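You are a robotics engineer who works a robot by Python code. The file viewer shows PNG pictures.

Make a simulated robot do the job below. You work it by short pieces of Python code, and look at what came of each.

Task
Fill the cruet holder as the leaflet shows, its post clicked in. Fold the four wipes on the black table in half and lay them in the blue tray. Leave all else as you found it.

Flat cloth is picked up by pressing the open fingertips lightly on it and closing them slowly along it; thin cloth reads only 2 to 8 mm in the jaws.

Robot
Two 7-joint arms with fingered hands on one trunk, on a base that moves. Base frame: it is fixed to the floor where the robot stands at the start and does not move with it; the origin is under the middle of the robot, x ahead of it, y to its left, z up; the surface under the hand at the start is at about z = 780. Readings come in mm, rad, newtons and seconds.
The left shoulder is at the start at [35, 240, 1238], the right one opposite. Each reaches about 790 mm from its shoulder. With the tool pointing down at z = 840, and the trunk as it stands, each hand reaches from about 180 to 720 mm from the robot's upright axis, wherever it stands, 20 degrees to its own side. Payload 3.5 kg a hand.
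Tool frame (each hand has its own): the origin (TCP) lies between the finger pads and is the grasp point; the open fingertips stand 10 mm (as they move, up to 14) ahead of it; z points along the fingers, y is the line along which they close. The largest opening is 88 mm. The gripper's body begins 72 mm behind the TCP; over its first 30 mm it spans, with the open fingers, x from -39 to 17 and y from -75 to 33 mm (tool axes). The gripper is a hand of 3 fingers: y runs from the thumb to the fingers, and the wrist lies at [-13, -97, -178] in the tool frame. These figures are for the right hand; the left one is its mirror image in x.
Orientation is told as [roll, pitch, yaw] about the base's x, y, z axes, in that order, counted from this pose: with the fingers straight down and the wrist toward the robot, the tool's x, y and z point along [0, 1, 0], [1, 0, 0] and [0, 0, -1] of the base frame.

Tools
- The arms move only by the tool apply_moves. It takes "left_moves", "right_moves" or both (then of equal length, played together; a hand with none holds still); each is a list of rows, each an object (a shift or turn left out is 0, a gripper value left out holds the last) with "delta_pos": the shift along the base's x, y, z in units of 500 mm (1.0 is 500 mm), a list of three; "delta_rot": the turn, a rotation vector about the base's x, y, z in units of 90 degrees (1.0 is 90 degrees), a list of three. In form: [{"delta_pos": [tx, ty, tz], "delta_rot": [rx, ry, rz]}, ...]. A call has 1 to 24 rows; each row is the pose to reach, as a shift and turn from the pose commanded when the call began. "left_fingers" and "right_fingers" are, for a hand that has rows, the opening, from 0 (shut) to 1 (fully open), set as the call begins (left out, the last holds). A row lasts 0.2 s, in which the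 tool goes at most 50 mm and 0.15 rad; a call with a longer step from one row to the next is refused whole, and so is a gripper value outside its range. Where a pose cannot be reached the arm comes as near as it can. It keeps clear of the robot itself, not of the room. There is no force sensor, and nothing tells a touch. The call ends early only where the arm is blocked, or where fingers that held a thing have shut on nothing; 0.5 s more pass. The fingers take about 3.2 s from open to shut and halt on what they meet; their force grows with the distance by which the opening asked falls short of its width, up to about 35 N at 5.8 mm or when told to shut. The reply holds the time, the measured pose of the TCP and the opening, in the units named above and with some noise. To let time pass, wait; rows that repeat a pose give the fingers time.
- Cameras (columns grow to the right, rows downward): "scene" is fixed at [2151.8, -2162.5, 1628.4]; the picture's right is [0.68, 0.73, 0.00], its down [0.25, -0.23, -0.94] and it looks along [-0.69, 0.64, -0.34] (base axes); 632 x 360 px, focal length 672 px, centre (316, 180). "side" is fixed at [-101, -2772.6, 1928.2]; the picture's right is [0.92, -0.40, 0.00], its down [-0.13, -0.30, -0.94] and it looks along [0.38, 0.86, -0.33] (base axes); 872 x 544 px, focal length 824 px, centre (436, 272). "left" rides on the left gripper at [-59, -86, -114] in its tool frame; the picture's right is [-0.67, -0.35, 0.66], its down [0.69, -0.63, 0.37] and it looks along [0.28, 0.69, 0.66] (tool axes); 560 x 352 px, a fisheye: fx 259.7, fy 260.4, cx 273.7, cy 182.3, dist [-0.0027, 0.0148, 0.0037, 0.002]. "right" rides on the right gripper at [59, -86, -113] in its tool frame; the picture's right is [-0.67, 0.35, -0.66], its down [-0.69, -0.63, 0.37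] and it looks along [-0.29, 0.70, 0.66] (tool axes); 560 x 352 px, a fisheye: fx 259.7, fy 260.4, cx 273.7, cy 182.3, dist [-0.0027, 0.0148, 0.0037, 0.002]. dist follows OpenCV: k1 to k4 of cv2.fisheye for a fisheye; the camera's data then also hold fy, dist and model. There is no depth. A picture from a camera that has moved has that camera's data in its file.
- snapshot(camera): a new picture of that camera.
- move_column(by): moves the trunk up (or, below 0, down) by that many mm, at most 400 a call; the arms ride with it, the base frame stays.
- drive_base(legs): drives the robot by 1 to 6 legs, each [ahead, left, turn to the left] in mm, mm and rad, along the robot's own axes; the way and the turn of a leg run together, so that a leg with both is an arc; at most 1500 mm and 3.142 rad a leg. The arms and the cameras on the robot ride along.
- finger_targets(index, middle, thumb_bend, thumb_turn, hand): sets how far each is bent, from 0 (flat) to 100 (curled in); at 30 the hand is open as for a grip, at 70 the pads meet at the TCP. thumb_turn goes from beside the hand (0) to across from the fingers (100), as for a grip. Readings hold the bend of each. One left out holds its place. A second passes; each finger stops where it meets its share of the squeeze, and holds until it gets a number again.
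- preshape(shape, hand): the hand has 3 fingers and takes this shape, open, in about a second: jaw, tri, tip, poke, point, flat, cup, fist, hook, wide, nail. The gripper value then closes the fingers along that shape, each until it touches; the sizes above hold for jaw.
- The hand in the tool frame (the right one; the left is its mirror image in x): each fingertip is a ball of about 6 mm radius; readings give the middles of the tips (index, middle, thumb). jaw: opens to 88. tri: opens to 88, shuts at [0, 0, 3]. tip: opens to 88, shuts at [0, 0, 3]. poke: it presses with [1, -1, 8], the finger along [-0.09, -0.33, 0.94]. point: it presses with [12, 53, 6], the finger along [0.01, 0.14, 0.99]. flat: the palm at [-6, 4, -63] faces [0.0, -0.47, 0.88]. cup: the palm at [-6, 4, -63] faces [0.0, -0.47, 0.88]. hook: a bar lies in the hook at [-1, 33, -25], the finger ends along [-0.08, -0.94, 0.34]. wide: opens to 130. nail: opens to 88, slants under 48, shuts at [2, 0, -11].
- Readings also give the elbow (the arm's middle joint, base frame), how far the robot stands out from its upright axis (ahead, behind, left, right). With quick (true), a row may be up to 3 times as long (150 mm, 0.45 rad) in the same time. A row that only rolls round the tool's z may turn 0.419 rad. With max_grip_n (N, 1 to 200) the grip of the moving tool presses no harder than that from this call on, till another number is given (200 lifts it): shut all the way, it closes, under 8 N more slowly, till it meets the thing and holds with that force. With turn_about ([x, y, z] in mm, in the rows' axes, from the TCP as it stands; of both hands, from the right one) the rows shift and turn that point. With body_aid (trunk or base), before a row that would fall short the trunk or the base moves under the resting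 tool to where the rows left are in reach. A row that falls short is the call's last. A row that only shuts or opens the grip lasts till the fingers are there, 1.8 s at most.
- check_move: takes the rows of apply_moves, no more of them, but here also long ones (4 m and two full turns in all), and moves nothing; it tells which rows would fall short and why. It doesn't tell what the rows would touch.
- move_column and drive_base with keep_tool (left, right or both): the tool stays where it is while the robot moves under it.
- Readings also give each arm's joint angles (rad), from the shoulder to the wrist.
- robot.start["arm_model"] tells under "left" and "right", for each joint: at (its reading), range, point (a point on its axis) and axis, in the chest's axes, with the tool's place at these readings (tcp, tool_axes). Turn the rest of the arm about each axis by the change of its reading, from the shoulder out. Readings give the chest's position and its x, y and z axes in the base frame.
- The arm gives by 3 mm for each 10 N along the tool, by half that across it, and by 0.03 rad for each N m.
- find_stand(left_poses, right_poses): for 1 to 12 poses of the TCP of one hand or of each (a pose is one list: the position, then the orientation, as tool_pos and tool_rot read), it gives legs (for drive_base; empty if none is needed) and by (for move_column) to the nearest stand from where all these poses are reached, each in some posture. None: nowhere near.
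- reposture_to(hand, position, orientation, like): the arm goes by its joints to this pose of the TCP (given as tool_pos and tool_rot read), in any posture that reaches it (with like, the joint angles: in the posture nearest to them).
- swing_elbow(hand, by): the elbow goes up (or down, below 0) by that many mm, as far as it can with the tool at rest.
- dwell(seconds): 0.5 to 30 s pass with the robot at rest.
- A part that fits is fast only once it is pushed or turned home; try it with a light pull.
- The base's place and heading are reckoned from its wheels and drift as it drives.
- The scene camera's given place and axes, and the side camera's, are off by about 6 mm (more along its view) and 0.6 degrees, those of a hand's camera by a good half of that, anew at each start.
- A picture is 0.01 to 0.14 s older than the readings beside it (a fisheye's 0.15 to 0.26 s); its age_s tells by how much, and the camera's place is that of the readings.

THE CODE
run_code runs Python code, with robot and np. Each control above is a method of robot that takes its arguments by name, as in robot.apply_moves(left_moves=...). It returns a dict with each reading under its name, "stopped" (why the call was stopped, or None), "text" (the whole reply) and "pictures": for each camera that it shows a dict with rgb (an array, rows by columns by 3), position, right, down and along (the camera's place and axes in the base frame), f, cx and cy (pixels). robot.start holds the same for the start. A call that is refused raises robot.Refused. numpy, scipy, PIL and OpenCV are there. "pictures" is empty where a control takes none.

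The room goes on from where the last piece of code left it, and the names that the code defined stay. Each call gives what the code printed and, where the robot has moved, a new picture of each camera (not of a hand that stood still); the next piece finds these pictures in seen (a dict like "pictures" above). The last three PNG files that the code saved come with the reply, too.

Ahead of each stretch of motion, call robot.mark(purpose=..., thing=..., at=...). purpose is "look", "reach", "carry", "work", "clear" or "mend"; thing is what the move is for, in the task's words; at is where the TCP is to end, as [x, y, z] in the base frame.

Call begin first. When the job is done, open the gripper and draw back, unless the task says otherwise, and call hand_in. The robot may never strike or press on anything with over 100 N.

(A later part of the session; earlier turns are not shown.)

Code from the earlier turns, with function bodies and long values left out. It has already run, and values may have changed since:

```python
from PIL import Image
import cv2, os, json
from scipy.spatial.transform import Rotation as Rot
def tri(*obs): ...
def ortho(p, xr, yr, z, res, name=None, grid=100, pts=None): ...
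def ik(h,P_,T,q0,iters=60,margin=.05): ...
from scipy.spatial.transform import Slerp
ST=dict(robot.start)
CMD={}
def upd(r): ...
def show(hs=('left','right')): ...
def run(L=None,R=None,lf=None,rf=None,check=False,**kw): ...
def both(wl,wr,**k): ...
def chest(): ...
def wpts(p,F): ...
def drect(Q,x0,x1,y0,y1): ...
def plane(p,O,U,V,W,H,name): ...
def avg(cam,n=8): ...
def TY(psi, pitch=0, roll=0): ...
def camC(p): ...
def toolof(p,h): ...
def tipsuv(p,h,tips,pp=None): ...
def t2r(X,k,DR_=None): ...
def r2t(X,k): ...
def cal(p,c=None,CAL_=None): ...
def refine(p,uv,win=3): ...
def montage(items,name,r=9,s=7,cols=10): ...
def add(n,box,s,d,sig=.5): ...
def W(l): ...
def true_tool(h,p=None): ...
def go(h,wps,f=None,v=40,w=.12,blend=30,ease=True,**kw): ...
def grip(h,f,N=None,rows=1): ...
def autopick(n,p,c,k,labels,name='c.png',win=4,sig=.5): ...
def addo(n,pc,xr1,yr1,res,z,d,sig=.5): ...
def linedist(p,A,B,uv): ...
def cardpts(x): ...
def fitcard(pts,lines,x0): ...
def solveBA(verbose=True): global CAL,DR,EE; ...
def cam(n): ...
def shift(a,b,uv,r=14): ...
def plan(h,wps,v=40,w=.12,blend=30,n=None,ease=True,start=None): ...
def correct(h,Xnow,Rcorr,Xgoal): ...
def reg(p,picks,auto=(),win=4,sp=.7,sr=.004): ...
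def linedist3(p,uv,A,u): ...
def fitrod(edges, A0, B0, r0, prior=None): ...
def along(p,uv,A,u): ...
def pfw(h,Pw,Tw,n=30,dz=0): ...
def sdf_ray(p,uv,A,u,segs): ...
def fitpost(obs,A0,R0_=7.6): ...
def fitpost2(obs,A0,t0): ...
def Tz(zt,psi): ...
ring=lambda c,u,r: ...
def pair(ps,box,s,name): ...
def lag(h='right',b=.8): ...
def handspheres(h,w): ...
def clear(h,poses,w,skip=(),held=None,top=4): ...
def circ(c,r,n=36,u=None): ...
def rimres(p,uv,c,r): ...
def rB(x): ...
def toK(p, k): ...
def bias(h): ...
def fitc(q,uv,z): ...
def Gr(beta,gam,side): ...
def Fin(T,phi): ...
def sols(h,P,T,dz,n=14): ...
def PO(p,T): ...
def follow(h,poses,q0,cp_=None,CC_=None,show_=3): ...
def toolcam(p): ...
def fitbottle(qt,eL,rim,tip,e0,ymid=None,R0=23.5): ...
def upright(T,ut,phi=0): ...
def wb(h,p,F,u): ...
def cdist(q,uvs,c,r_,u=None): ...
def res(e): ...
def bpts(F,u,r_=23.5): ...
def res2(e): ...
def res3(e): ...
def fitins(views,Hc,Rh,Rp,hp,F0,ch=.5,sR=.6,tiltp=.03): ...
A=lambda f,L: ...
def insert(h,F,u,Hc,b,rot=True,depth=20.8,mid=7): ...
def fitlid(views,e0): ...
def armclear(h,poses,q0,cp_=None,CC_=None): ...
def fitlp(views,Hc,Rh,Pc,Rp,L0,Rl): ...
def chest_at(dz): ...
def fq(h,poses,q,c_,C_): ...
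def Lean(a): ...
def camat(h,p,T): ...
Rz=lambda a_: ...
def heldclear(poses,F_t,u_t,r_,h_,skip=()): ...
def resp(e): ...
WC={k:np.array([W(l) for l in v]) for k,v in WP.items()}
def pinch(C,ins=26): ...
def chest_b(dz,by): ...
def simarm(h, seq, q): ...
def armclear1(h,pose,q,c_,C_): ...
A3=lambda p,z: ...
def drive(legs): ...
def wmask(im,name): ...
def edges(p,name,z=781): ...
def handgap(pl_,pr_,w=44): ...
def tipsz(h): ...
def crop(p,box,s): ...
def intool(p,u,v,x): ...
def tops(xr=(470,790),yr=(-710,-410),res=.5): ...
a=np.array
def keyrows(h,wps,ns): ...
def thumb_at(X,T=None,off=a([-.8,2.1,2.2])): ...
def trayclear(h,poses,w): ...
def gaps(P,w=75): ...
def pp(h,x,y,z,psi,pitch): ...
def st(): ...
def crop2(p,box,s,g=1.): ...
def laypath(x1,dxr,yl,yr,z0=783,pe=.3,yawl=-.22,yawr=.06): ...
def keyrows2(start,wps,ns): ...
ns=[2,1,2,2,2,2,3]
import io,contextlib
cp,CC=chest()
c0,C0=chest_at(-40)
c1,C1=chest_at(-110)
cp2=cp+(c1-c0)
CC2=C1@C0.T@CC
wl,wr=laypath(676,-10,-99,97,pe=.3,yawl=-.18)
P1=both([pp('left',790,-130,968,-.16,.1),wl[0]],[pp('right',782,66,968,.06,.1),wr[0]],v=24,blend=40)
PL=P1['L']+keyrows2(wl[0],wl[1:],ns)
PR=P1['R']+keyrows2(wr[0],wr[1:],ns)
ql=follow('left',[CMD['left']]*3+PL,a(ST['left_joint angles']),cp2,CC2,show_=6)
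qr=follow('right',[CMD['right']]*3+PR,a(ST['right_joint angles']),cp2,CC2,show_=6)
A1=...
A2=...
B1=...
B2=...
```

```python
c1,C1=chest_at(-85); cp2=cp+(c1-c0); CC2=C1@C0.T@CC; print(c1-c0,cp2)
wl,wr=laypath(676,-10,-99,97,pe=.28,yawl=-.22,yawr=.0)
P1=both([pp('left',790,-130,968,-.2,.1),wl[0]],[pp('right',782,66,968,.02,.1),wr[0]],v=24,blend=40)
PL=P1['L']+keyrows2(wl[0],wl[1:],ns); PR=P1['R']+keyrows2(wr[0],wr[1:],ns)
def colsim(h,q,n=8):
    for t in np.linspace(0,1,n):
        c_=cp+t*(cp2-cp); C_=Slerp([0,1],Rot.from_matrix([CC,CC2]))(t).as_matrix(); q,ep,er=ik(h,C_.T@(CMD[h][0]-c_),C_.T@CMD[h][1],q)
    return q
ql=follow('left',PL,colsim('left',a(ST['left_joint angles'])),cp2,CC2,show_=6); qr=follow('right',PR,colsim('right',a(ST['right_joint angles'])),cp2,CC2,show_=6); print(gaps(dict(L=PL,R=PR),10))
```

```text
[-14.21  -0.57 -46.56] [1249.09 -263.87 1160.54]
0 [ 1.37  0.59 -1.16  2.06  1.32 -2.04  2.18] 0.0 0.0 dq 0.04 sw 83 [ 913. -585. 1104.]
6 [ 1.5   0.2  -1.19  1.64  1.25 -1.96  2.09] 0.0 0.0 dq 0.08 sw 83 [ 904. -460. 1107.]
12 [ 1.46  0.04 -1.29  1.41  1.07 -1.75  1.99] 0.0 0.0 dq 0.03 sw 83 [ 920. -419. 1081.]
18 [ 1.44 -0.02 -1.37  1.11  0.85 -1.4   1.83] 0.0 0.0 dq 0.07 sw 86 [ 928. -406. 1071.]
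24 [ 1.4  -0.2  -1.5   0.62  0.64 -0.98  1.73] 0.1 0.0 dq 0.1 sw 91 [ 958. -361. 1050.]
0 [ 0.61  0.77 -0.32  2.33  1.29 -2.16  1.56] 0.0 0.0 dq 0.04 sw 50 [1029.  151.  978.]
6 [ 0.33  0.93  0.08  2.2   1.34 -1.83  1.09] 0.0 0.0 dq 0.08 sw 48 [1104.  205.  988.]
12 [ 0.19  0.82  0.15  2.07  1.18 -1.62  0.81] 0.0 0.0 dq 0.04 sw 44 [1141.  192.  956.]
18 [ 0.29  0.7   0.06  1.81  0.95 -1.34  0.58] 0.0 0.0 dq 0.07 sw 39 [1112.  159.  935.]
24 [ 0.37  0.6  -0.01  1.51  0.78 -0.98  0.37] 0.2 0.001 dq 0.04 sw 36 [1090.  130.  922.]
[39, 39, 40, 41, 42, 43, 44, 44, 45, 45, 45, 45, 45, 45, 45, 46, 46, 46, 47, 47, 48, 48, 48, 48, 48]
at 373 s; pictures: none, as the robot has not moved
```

```python
robot.mark(purpose='carry',thing='yellow wipe',at=[676,-99,799])
r=upd(robot.move_column(by=-45,keep_tool='both')); print(r['stopped']); show(['left','right']); st()
OL=CMD['left'][0]-a(ST['left_tool_pos']); OR=CMD['right'][0]-a(ST['right_tool_pos']); print(OL,OR)
wl,wr=laypath(676,-10,-99,97,pe=.28,yawl=-.22,yawr=.04)
P1=both([pp('left',790,-130,968,-.2,.1),wl[0]],[pp('right',782,66,968,.04,.1),wr[0]],v=24,blend=40)
PL=P1['L']+keyrows2(wl[0],wl[1:],ns); PR=P1['R']+keyrows2(wr[0],wr[1:],ns)
trayclear('left',PL,25); trayclear('right',PR,25)
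r=run(check=True,L=PL,R=PR)
```

```text
None
left pos [800.8, -290.4, 968.5] rot [0.0, -0.105, 3.054] w 0.5 elb [920.0, -599.0, 1111.0] q [1.36, 0.646, -1.157, 2.105, 1.323, -2.033, 2.176] | cmd [ 801.4 -289.7  966.4]
right pos [798.0, -94.2, 967.9] rot [0.0, -0.1, -3.051] w 0.0 elb [1021.0, 142.0, 978.0] q [0.648, 0.742, -0.374, 2.334, 1.286, -2.204, 1.621] | cmd [797.6 -93.1 968.6]
t 373.9 base [1260.9, -264.2, -3.112] chest [1249.9, -263.7, 1162.2] stopped None
left [800.8, -290.4, 968.5] pitch 0.105 w 0.5 lag 0.5 tips z [965.5 968.  967.9] [[-5.9, 7.1, 3.8], [7.0, 0.3, 0.5], [-3.4, -1.0, 0.5]]
right [798.0, -94.2, 967.9] pitch 0.1 w 0.0 lag -0.1 tips z [967.  968.  965.9] [[5.3, -4.5, 0.5], [-8.6, 0.6, 0.0], [-0.9, -11.0, 0.9]]
[ 0.6  0.7 -2.1] [-0.4  1.1  0.7]
left tray wall (12, 24, [9.0, 28.0, -15.0, 8.0])
right tray wall (8, 24, [-9.0, 28.0, -15.0, 8.0])
every row is in reach
left fingertips at the last pose, as now bent (base frame): [[669.0, -92.0, 796.0], [673.0, -106.0, 797.0], [677.0, -96.0, 798.0]]
right fingertips at the last pose, as now bent (base frame): [[671.0, 93.0, 797.0], [665.0, 106.0, 799.0], [676.0, 99.0, 795.0]]
at 374 s; pictures: scene, side
```

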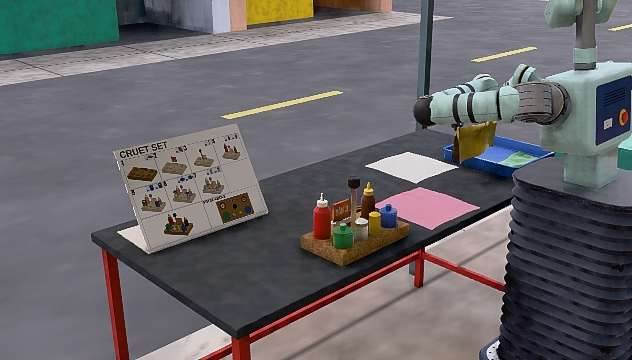

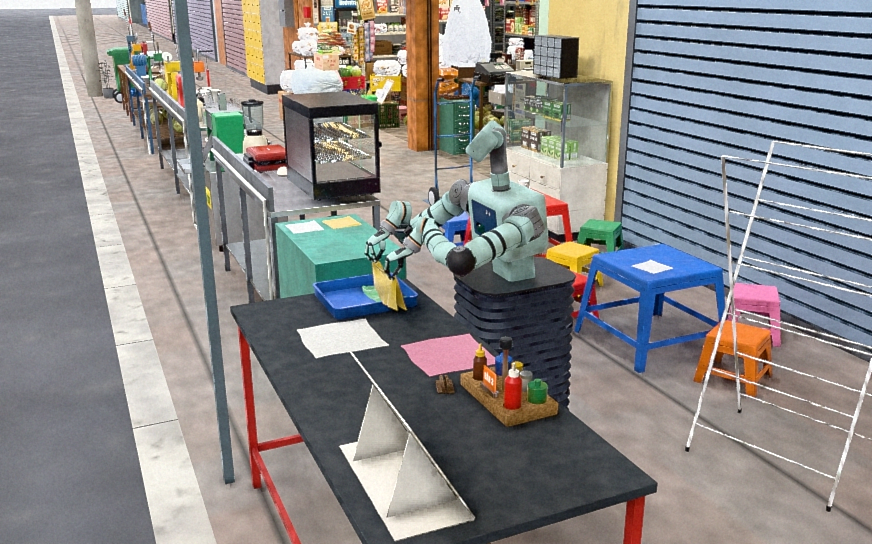

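```python
r=run(**P1); st()
pl=avg('left',3); pr=avg('right',3); ps=avg('side',4); pc=avg('scene',4); cs,cc=cal(ps),cal(pc); cl,cr=cal(pl),cal(pr)
Image.fromarray(np.concatenate([crop2(pl,(240,0,560,352),3,.8),crop2(pr,(0,0,320,352),3,.8)],1)).save('h.png')
Image.fromarray(np.concatenate([crop2(ps,(310,210,430,330),6),crop2(pc,(440,70,560,190),6)],1)).save('h2.png')
```

```text
left [788.7, -99.1, 931.2] pitch 0.096 w 0.5 lag -1.8 tips z [928.1 930.7 930.6] [[-5.9, 7.1, 3.8], [7.0, 0.3, 0.5], [-3.4, -1.0, 0.5]]
right [778.9, 97.3, 932.2] pitch 0.094 w 0.0 lag -0.8 tips z [931.3 932.3 930.3] [[5.3, -4.5, 0.5], [-8.6, 0.6, 0.0], [-0.9, -11.0, 0.9]]
at 377 s; pictures: scene, right, left, side, h.png, h2.png
```

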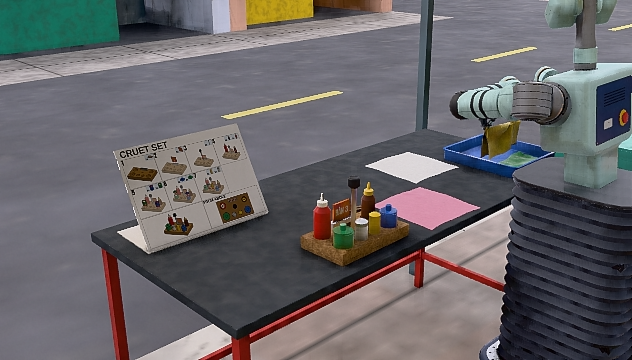

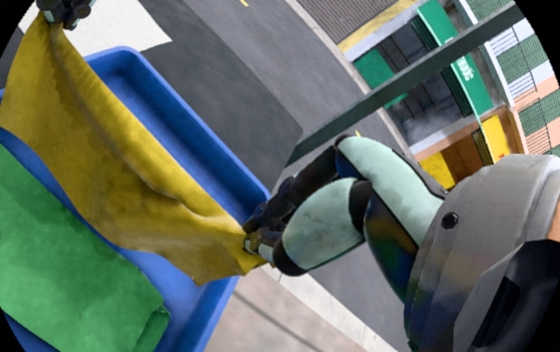

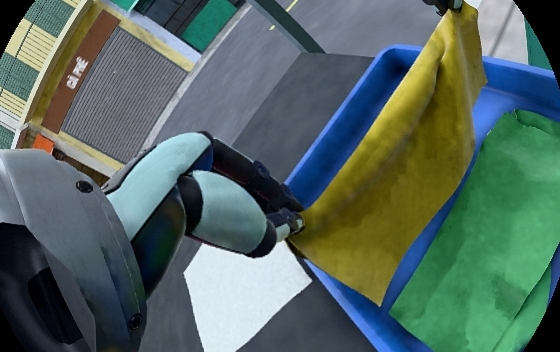

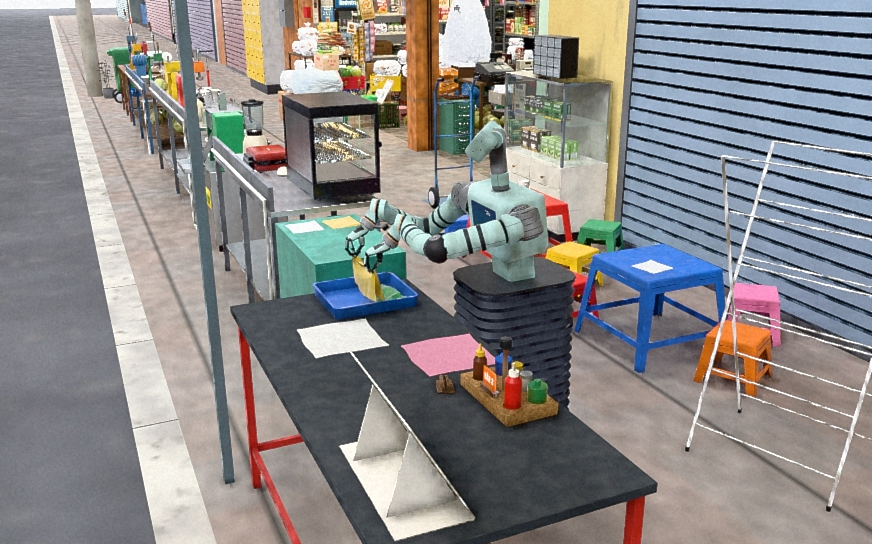

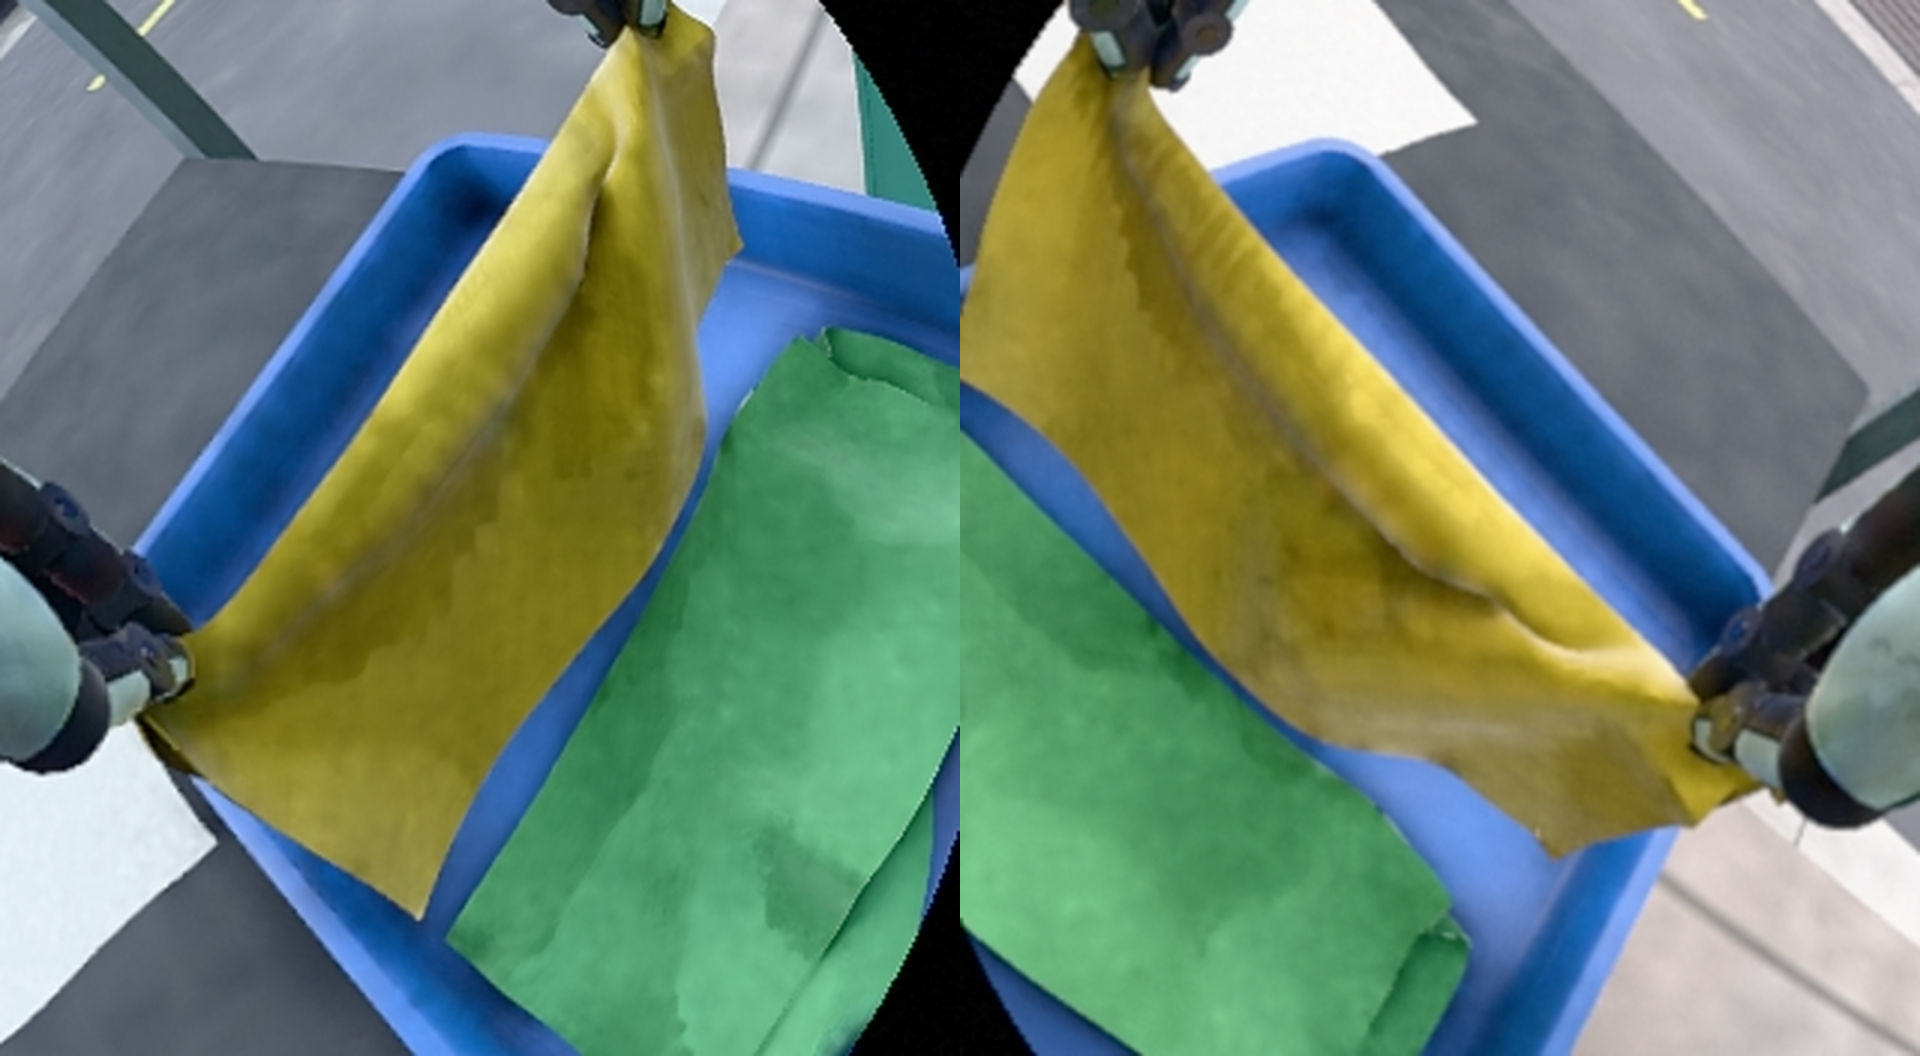

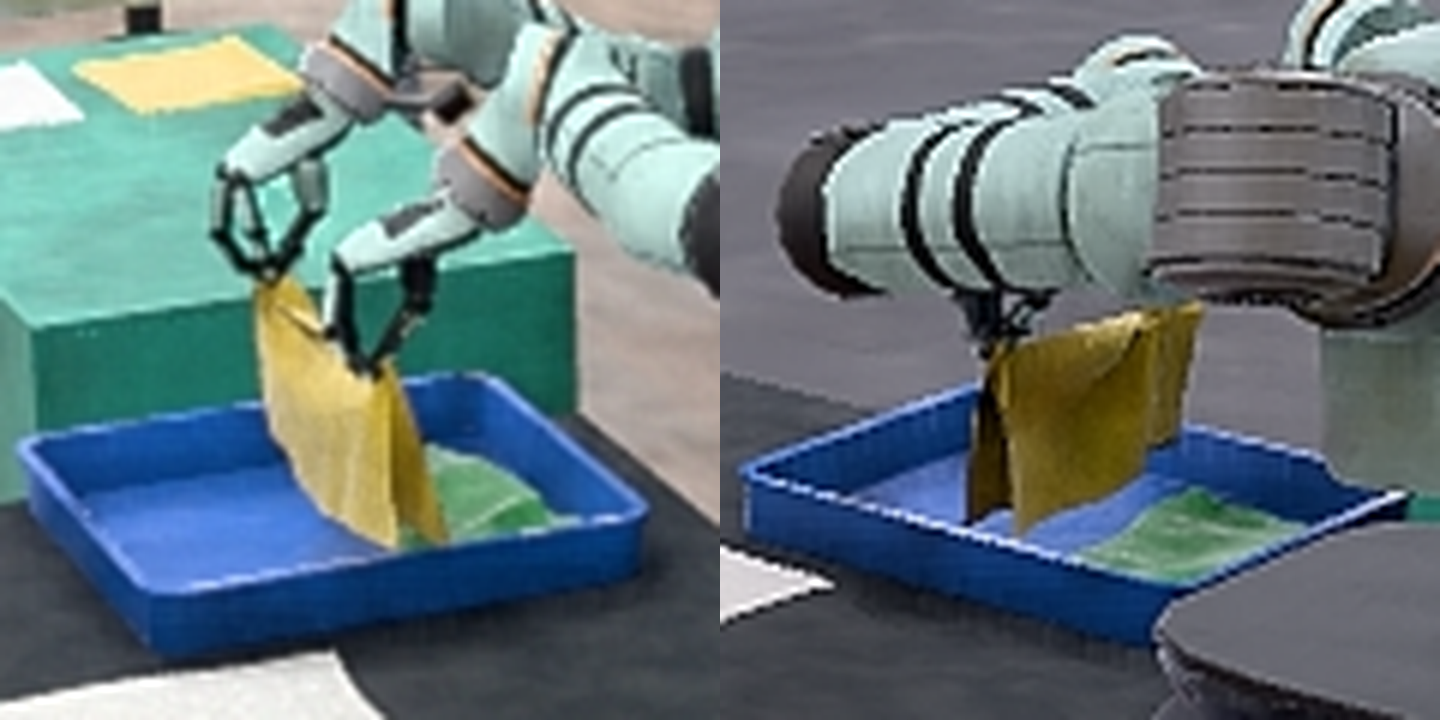

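```python
OL=a([.7,.8,-.8]); OR=a([-.3,.9,1.2])
K=[(106,120,.1),(103,110,.11),(76,103,.13),(57,88,.16),(37,65,.2),(18,39,.24),(0,16,.28)]
wl=[pp('left',676+d,-99,783+h,-.22,p) for d,h,p in K]; wr=[pp('right',666+d,97,783+h,.04,p) for d,h,p in K]
P=dict(L=keyrows('left',wl,ns),R=keyrows('right',wr,ns))
r=run(**P); st(); print([l for l in r['text'].split('\n') if 'reach' in l])
pl,pr=tops((610,960),(-170,190),.55)
```

```text
left [675.4, -98.5, 799.0] pitch 0.284 w 0.5 lag -0.0 tips z [797.3 799.7 798.2] [[-5.9, 7.1, 3.8], [7.2, 1.4, -0.3], [-3.4, -1.0, 0.5]]
right [666.2, 97.4, 799.0] pitch 0.277 w 0.5 lag -0.0 tips z [797.3 799.1 794.9] [[5.3, -4.5, 0.5], [-8.6, 0.6, 0.0], [-1.6, -9.9, 1.4]]
[]
at 381 s; pictures: scene, right, left, side, h.png
```

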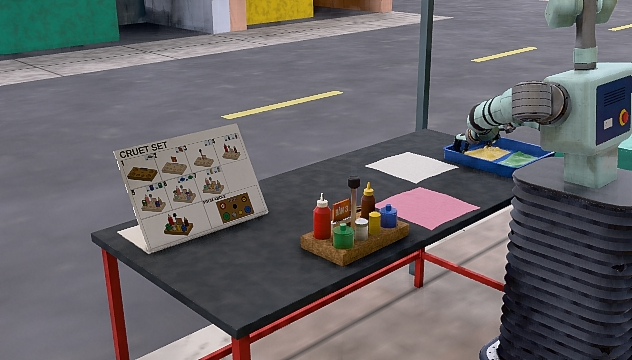

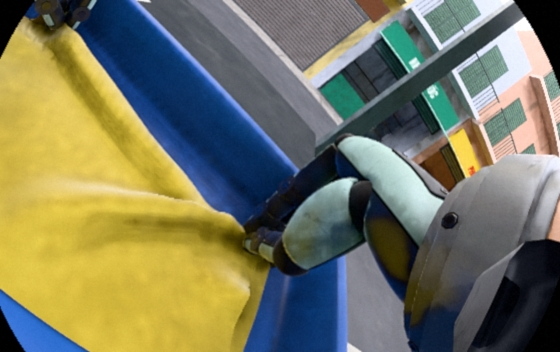

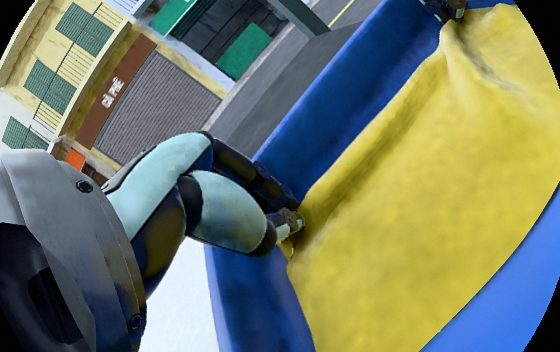

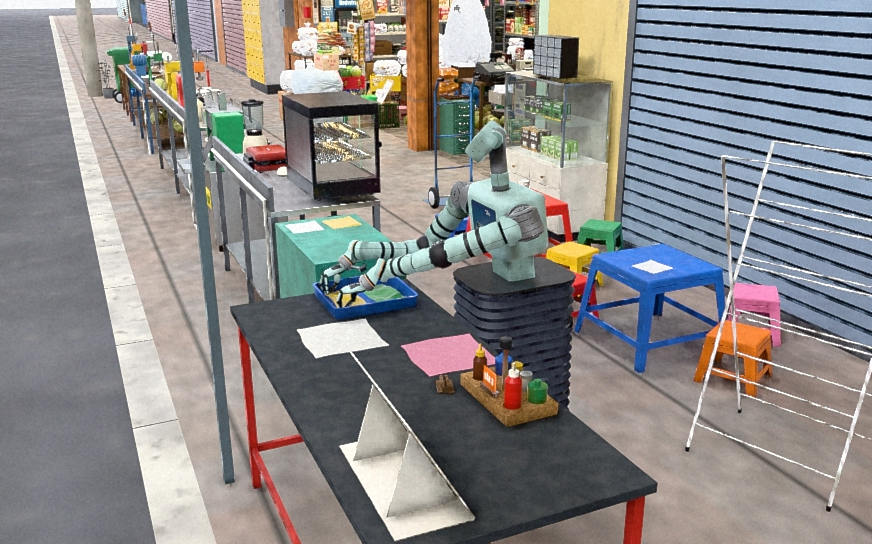

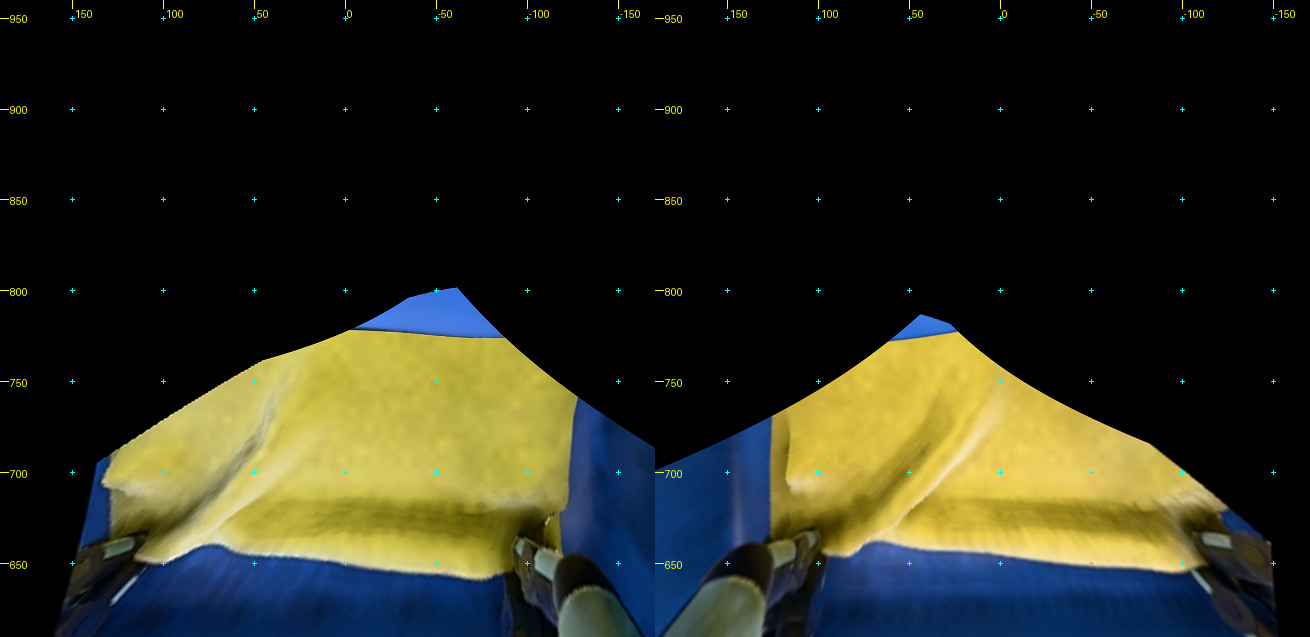

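```python
robot.mark(purpose='clear',thing='yellow wipe',at=[720,-120,905])
P=dict(L=[CMD['left']]*4+keyrows('left',[pp('left',678,-99,812,-.22,.28),pp('left',684,-101,850,-.2,.24)],[2,2]),R=[CMD['right']]*4+keyrows('right',[pp('right',668,97,812,.04,.28),pp('right',675,96,850,.04,.24)],[2,2]))
r=run(lf=.28,rf=.28,**P); st()
if r['stopped']: OL=a([0,0,0.]);OR=a([0,0,0.])
P=both([pp('left',735,-125,905,-.15,.05)],[pp('right',730,80,905,.04,.05)],v=30)
r=run(lf=.85,rf=.85,**P); st()
pl,pr=tops((610,960),(-170,190),.55)
Image.fromarray(np.concatenate([crop2(pl,(240,0,560,352),3),crop2(pr,(0,0,320,352),3)],1)).save('h2.png')
```

```text
left [684.1, -101.4, 850.7] pitch 0.244 w 23.9 lag 0.7 tips z [852.4 851.6 843.2] [[-4.8, 18.4, 2.8], [8.4, 18.4, 3.6], [0.5, -18.9, 3.0]]
right [675.1, 96.3, 850.4] pitch 0.243 w 25.1 lag 0.4 tips z [851.3 852.1 843.1] [[4.8, 17.7, 3.5], [-9.3, 19.0, 2.9], [0.0, -18.9, 2.8]]
left [735.2, -125.0, 905.5] pitch 0.054 w 76.8 lag 0.5 tips z [904.  904.3 900.3] [[-4.6, 44.4, 3.9], [8.7, 42.7, 3.5], [0.2, -44.5, 2.8]]
right [730.2, 80.3, 904.9] pitch 0.051 w 75.9 lag -0.1 tips z [903.1 904.2 899.6] [[5.4, 43.3, 4.0], [-8.9, 42.7, 2.9], [0.0, -43.5, 3.1]]
at 385 s; pictures: scene, right, left, side, h.png, h2.png
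```

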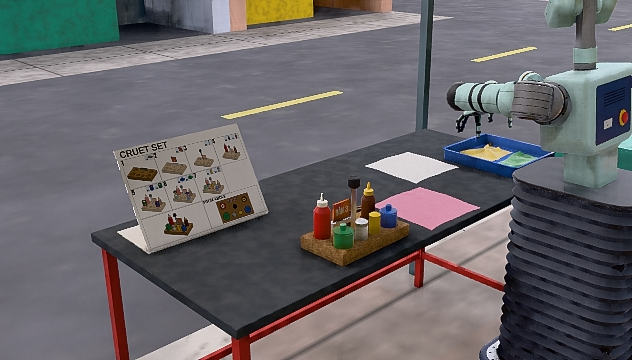

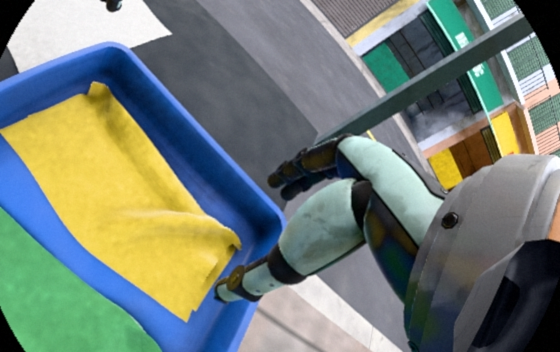

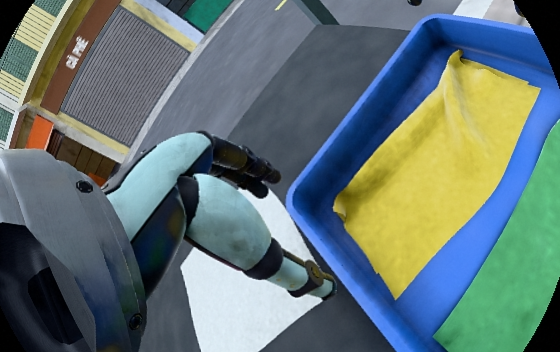

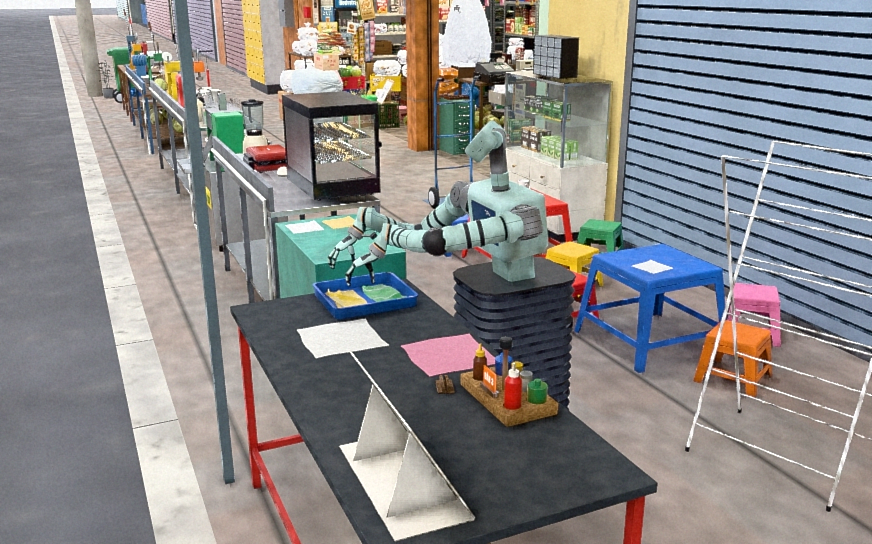

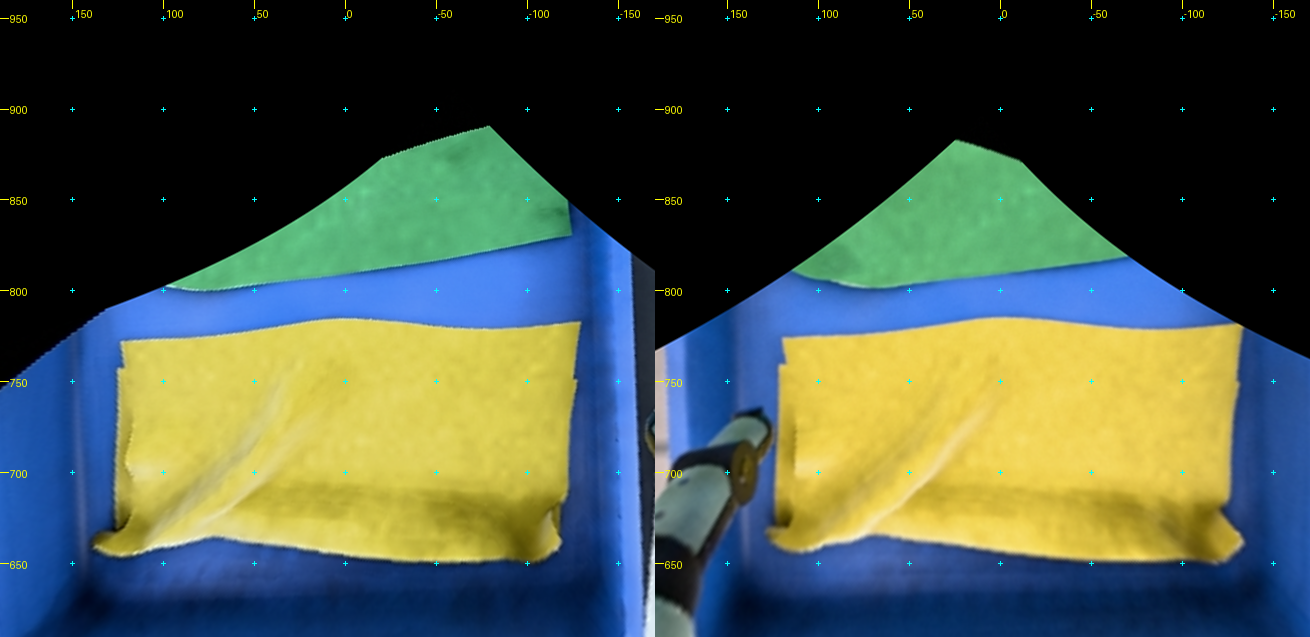

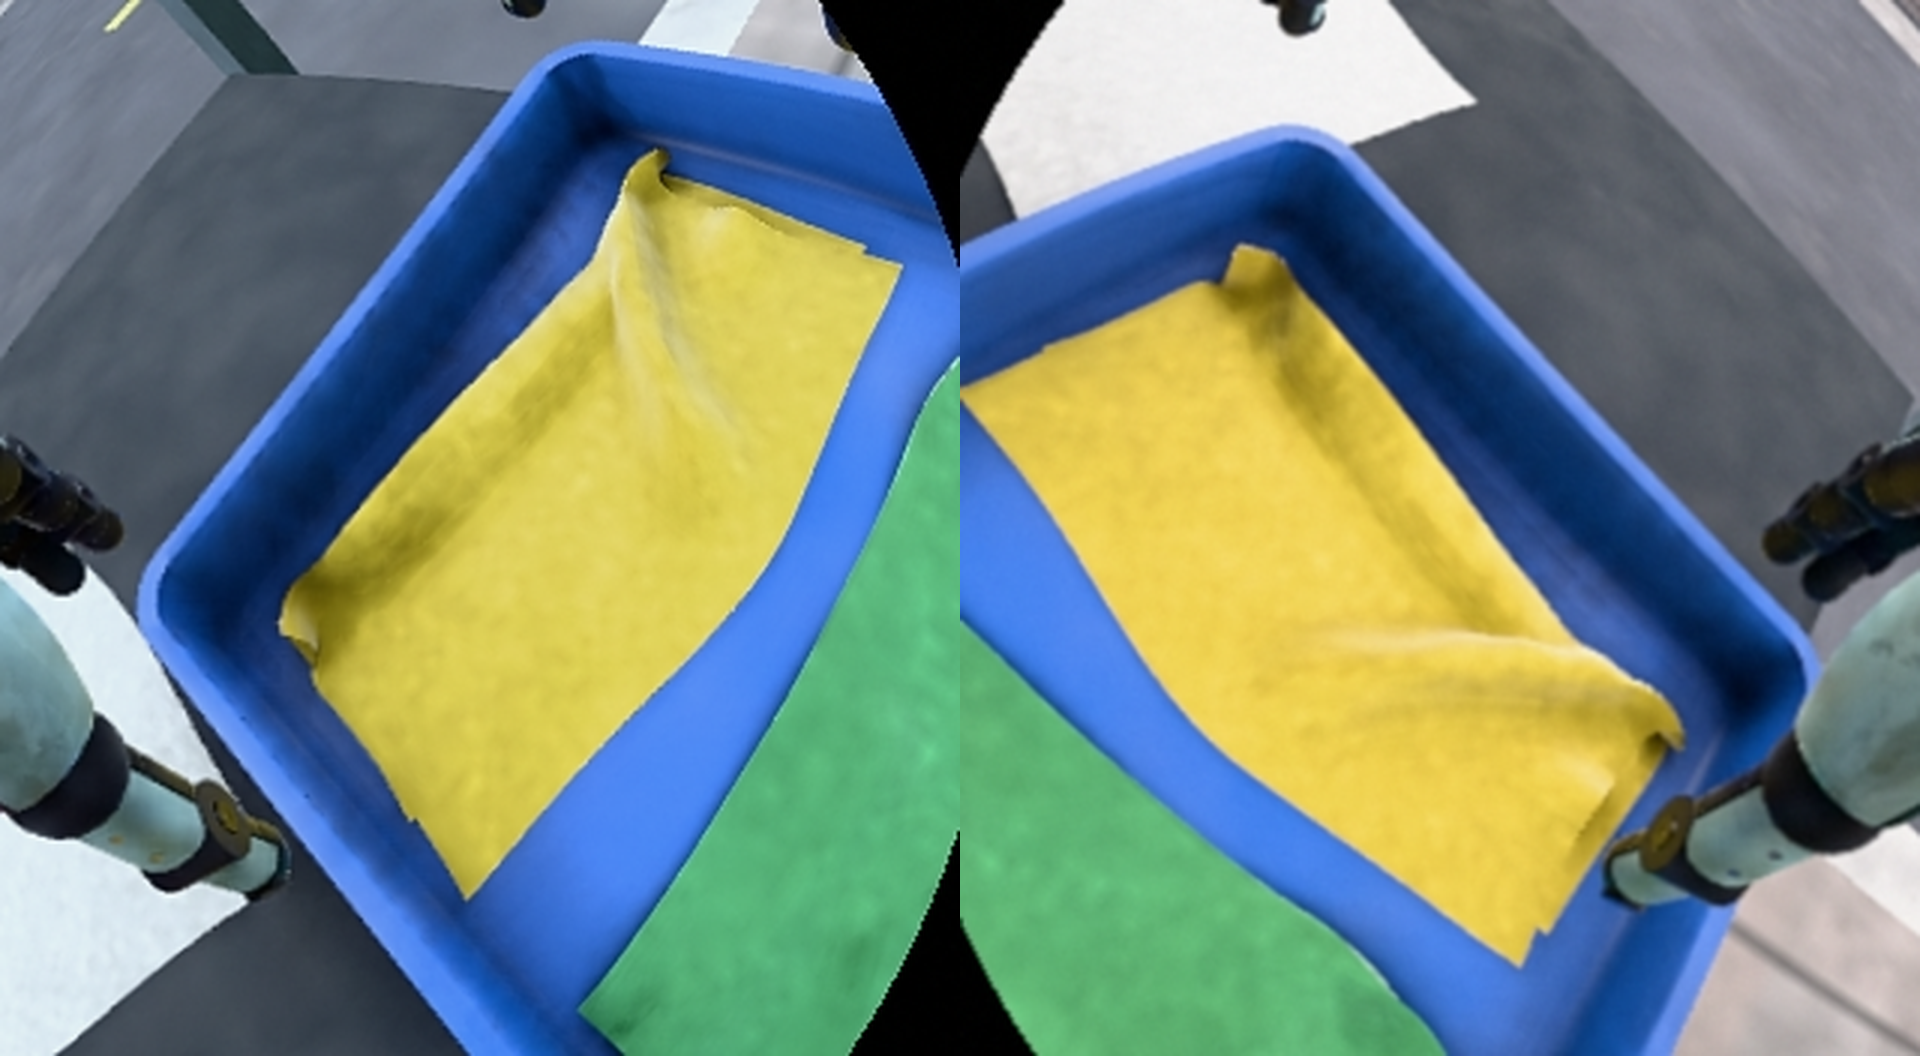

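```python
cl,cr=cal(pl),cal(pr)
Image.fromarray(np.concatenate([np.concatenate([crop2(pl,(320,165,400,245),8),crop2(pr,(60,60,140,140),8)],1),np.concatenate([crop2(pl,(420,35,500,115),8),crop2(pr,(180,195,260,275),8)],1)],0)).save('h.png')
# dense stereo along the fold by photo-consistency
def hmap(p,q,xr,yr,zs,res=1.,win=7):
    best=None;S=[]
    for z in zs:
        A_=ortho(p,xr,yr,z,res).astype(np.float32).mean(2); B_=ortho(q,xr,yr,z,res).astype(np.float32).mean(2)
        f=lambda x:cv2.GaussianBlur(x,(0,0),win/2)
        a0=A_-f(A_);b0=B_-f(B_); S.append(f(a0*b0)/np.sqrt(f(a0*a0)*f(b0*b0)+1e-2))
    S=np.array(S); return np.array(zs)[S.argmax(0)],S.max(0)
for n,a_,b_ in(('Ltip',(334,208),(94,81.5)),('Rtip',(459,50),(240.5,247.5)),('topL',(395.5,299),(0.5,131)),('topR',(540.5,88),(187,322)),('botR',(528,81),(195.5,311)),('botL',(377,273.5),(27.5,116))):
    X,e=tri((cl,*a_),(cr,*b_)); print(n,X.round(1),np.round(e,1))
```

```text
Ltip [ 683.3 -110.8  812.3] [0.3 0.3]
Rtip [675.8 121.3 798.2] [1.8 1.8]
topL [ 783.  -127.6  785.4] [1.1 1.1]
topR [774.7 118.4 787.2] [0.5 0.5]
botR [760.8 119.1 789.1] [1. 1.]
botL [ 753.4 -125.3  788. ] [1. 1.]
at 385 s; pictures: h.png
```

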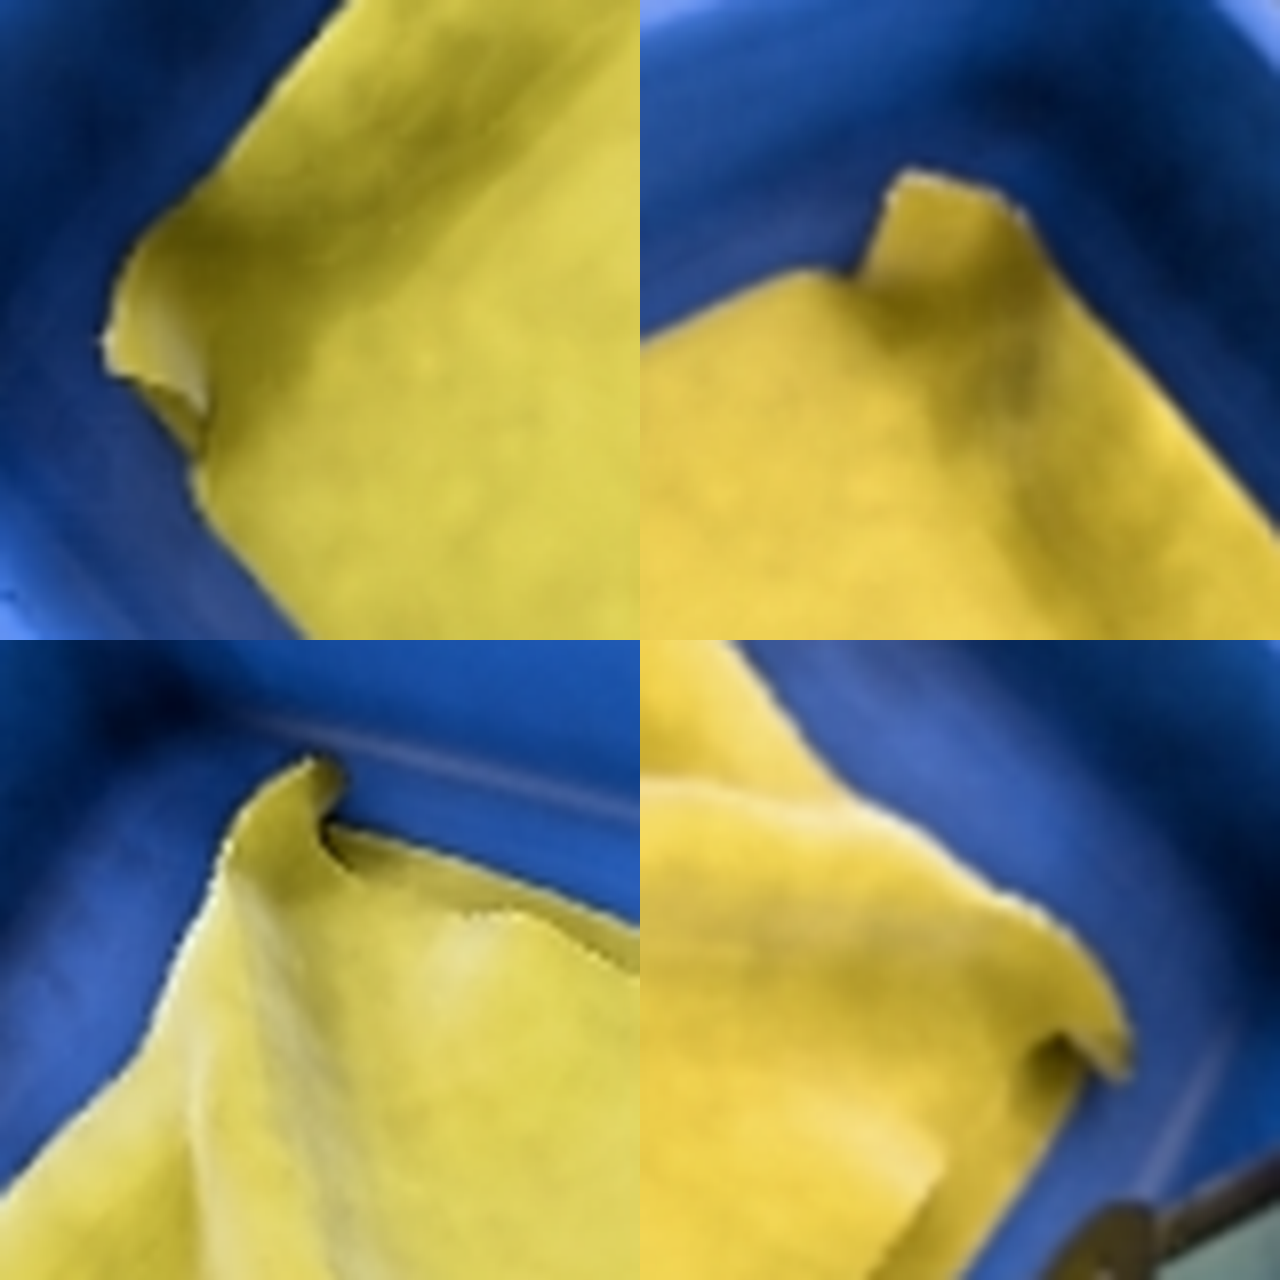

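```python
robot.mark(purpose='look',thing='green wipe',at=[850,-125,890])
P=both([pp('left',850,-125,890,-.15,-.08)],[pp('right',845,80,890,.04,-.08)],v=32); print(gaps(P,75))
r=run(**P); st()
pl,pr=tops((740,990),(-170,190),.5)
Image.fromarray(np.concatenate([crop2(pl,(240,0,560,352),3),crop2(pr,(0,0,320,352),3)],1)).save('h2.png')
```

```text
[47, 46, 45, 45, 44, 44]
left [849.6, -124.8, 890.4] pitch -0.073 w 76.8 lag 0.4 tips z [883.2 883.8 890.9] [[-4.6, 44.4, 3.9], [8.7, 42.7, 3.5], [0.2, -44.5, 2.8]]
right [844.9, 80.2, 889.9] pitch -0.077 w 75.9 lag -0.1 tips z [882.6 883.7 890.2] [[5.4, 43.3, 4.0], [-8.9, 42.7, 2.9], [0.0, -43.5, 3.1]]
at 387 s; pictures: scene, right, left, side, h.png, h2.png
```

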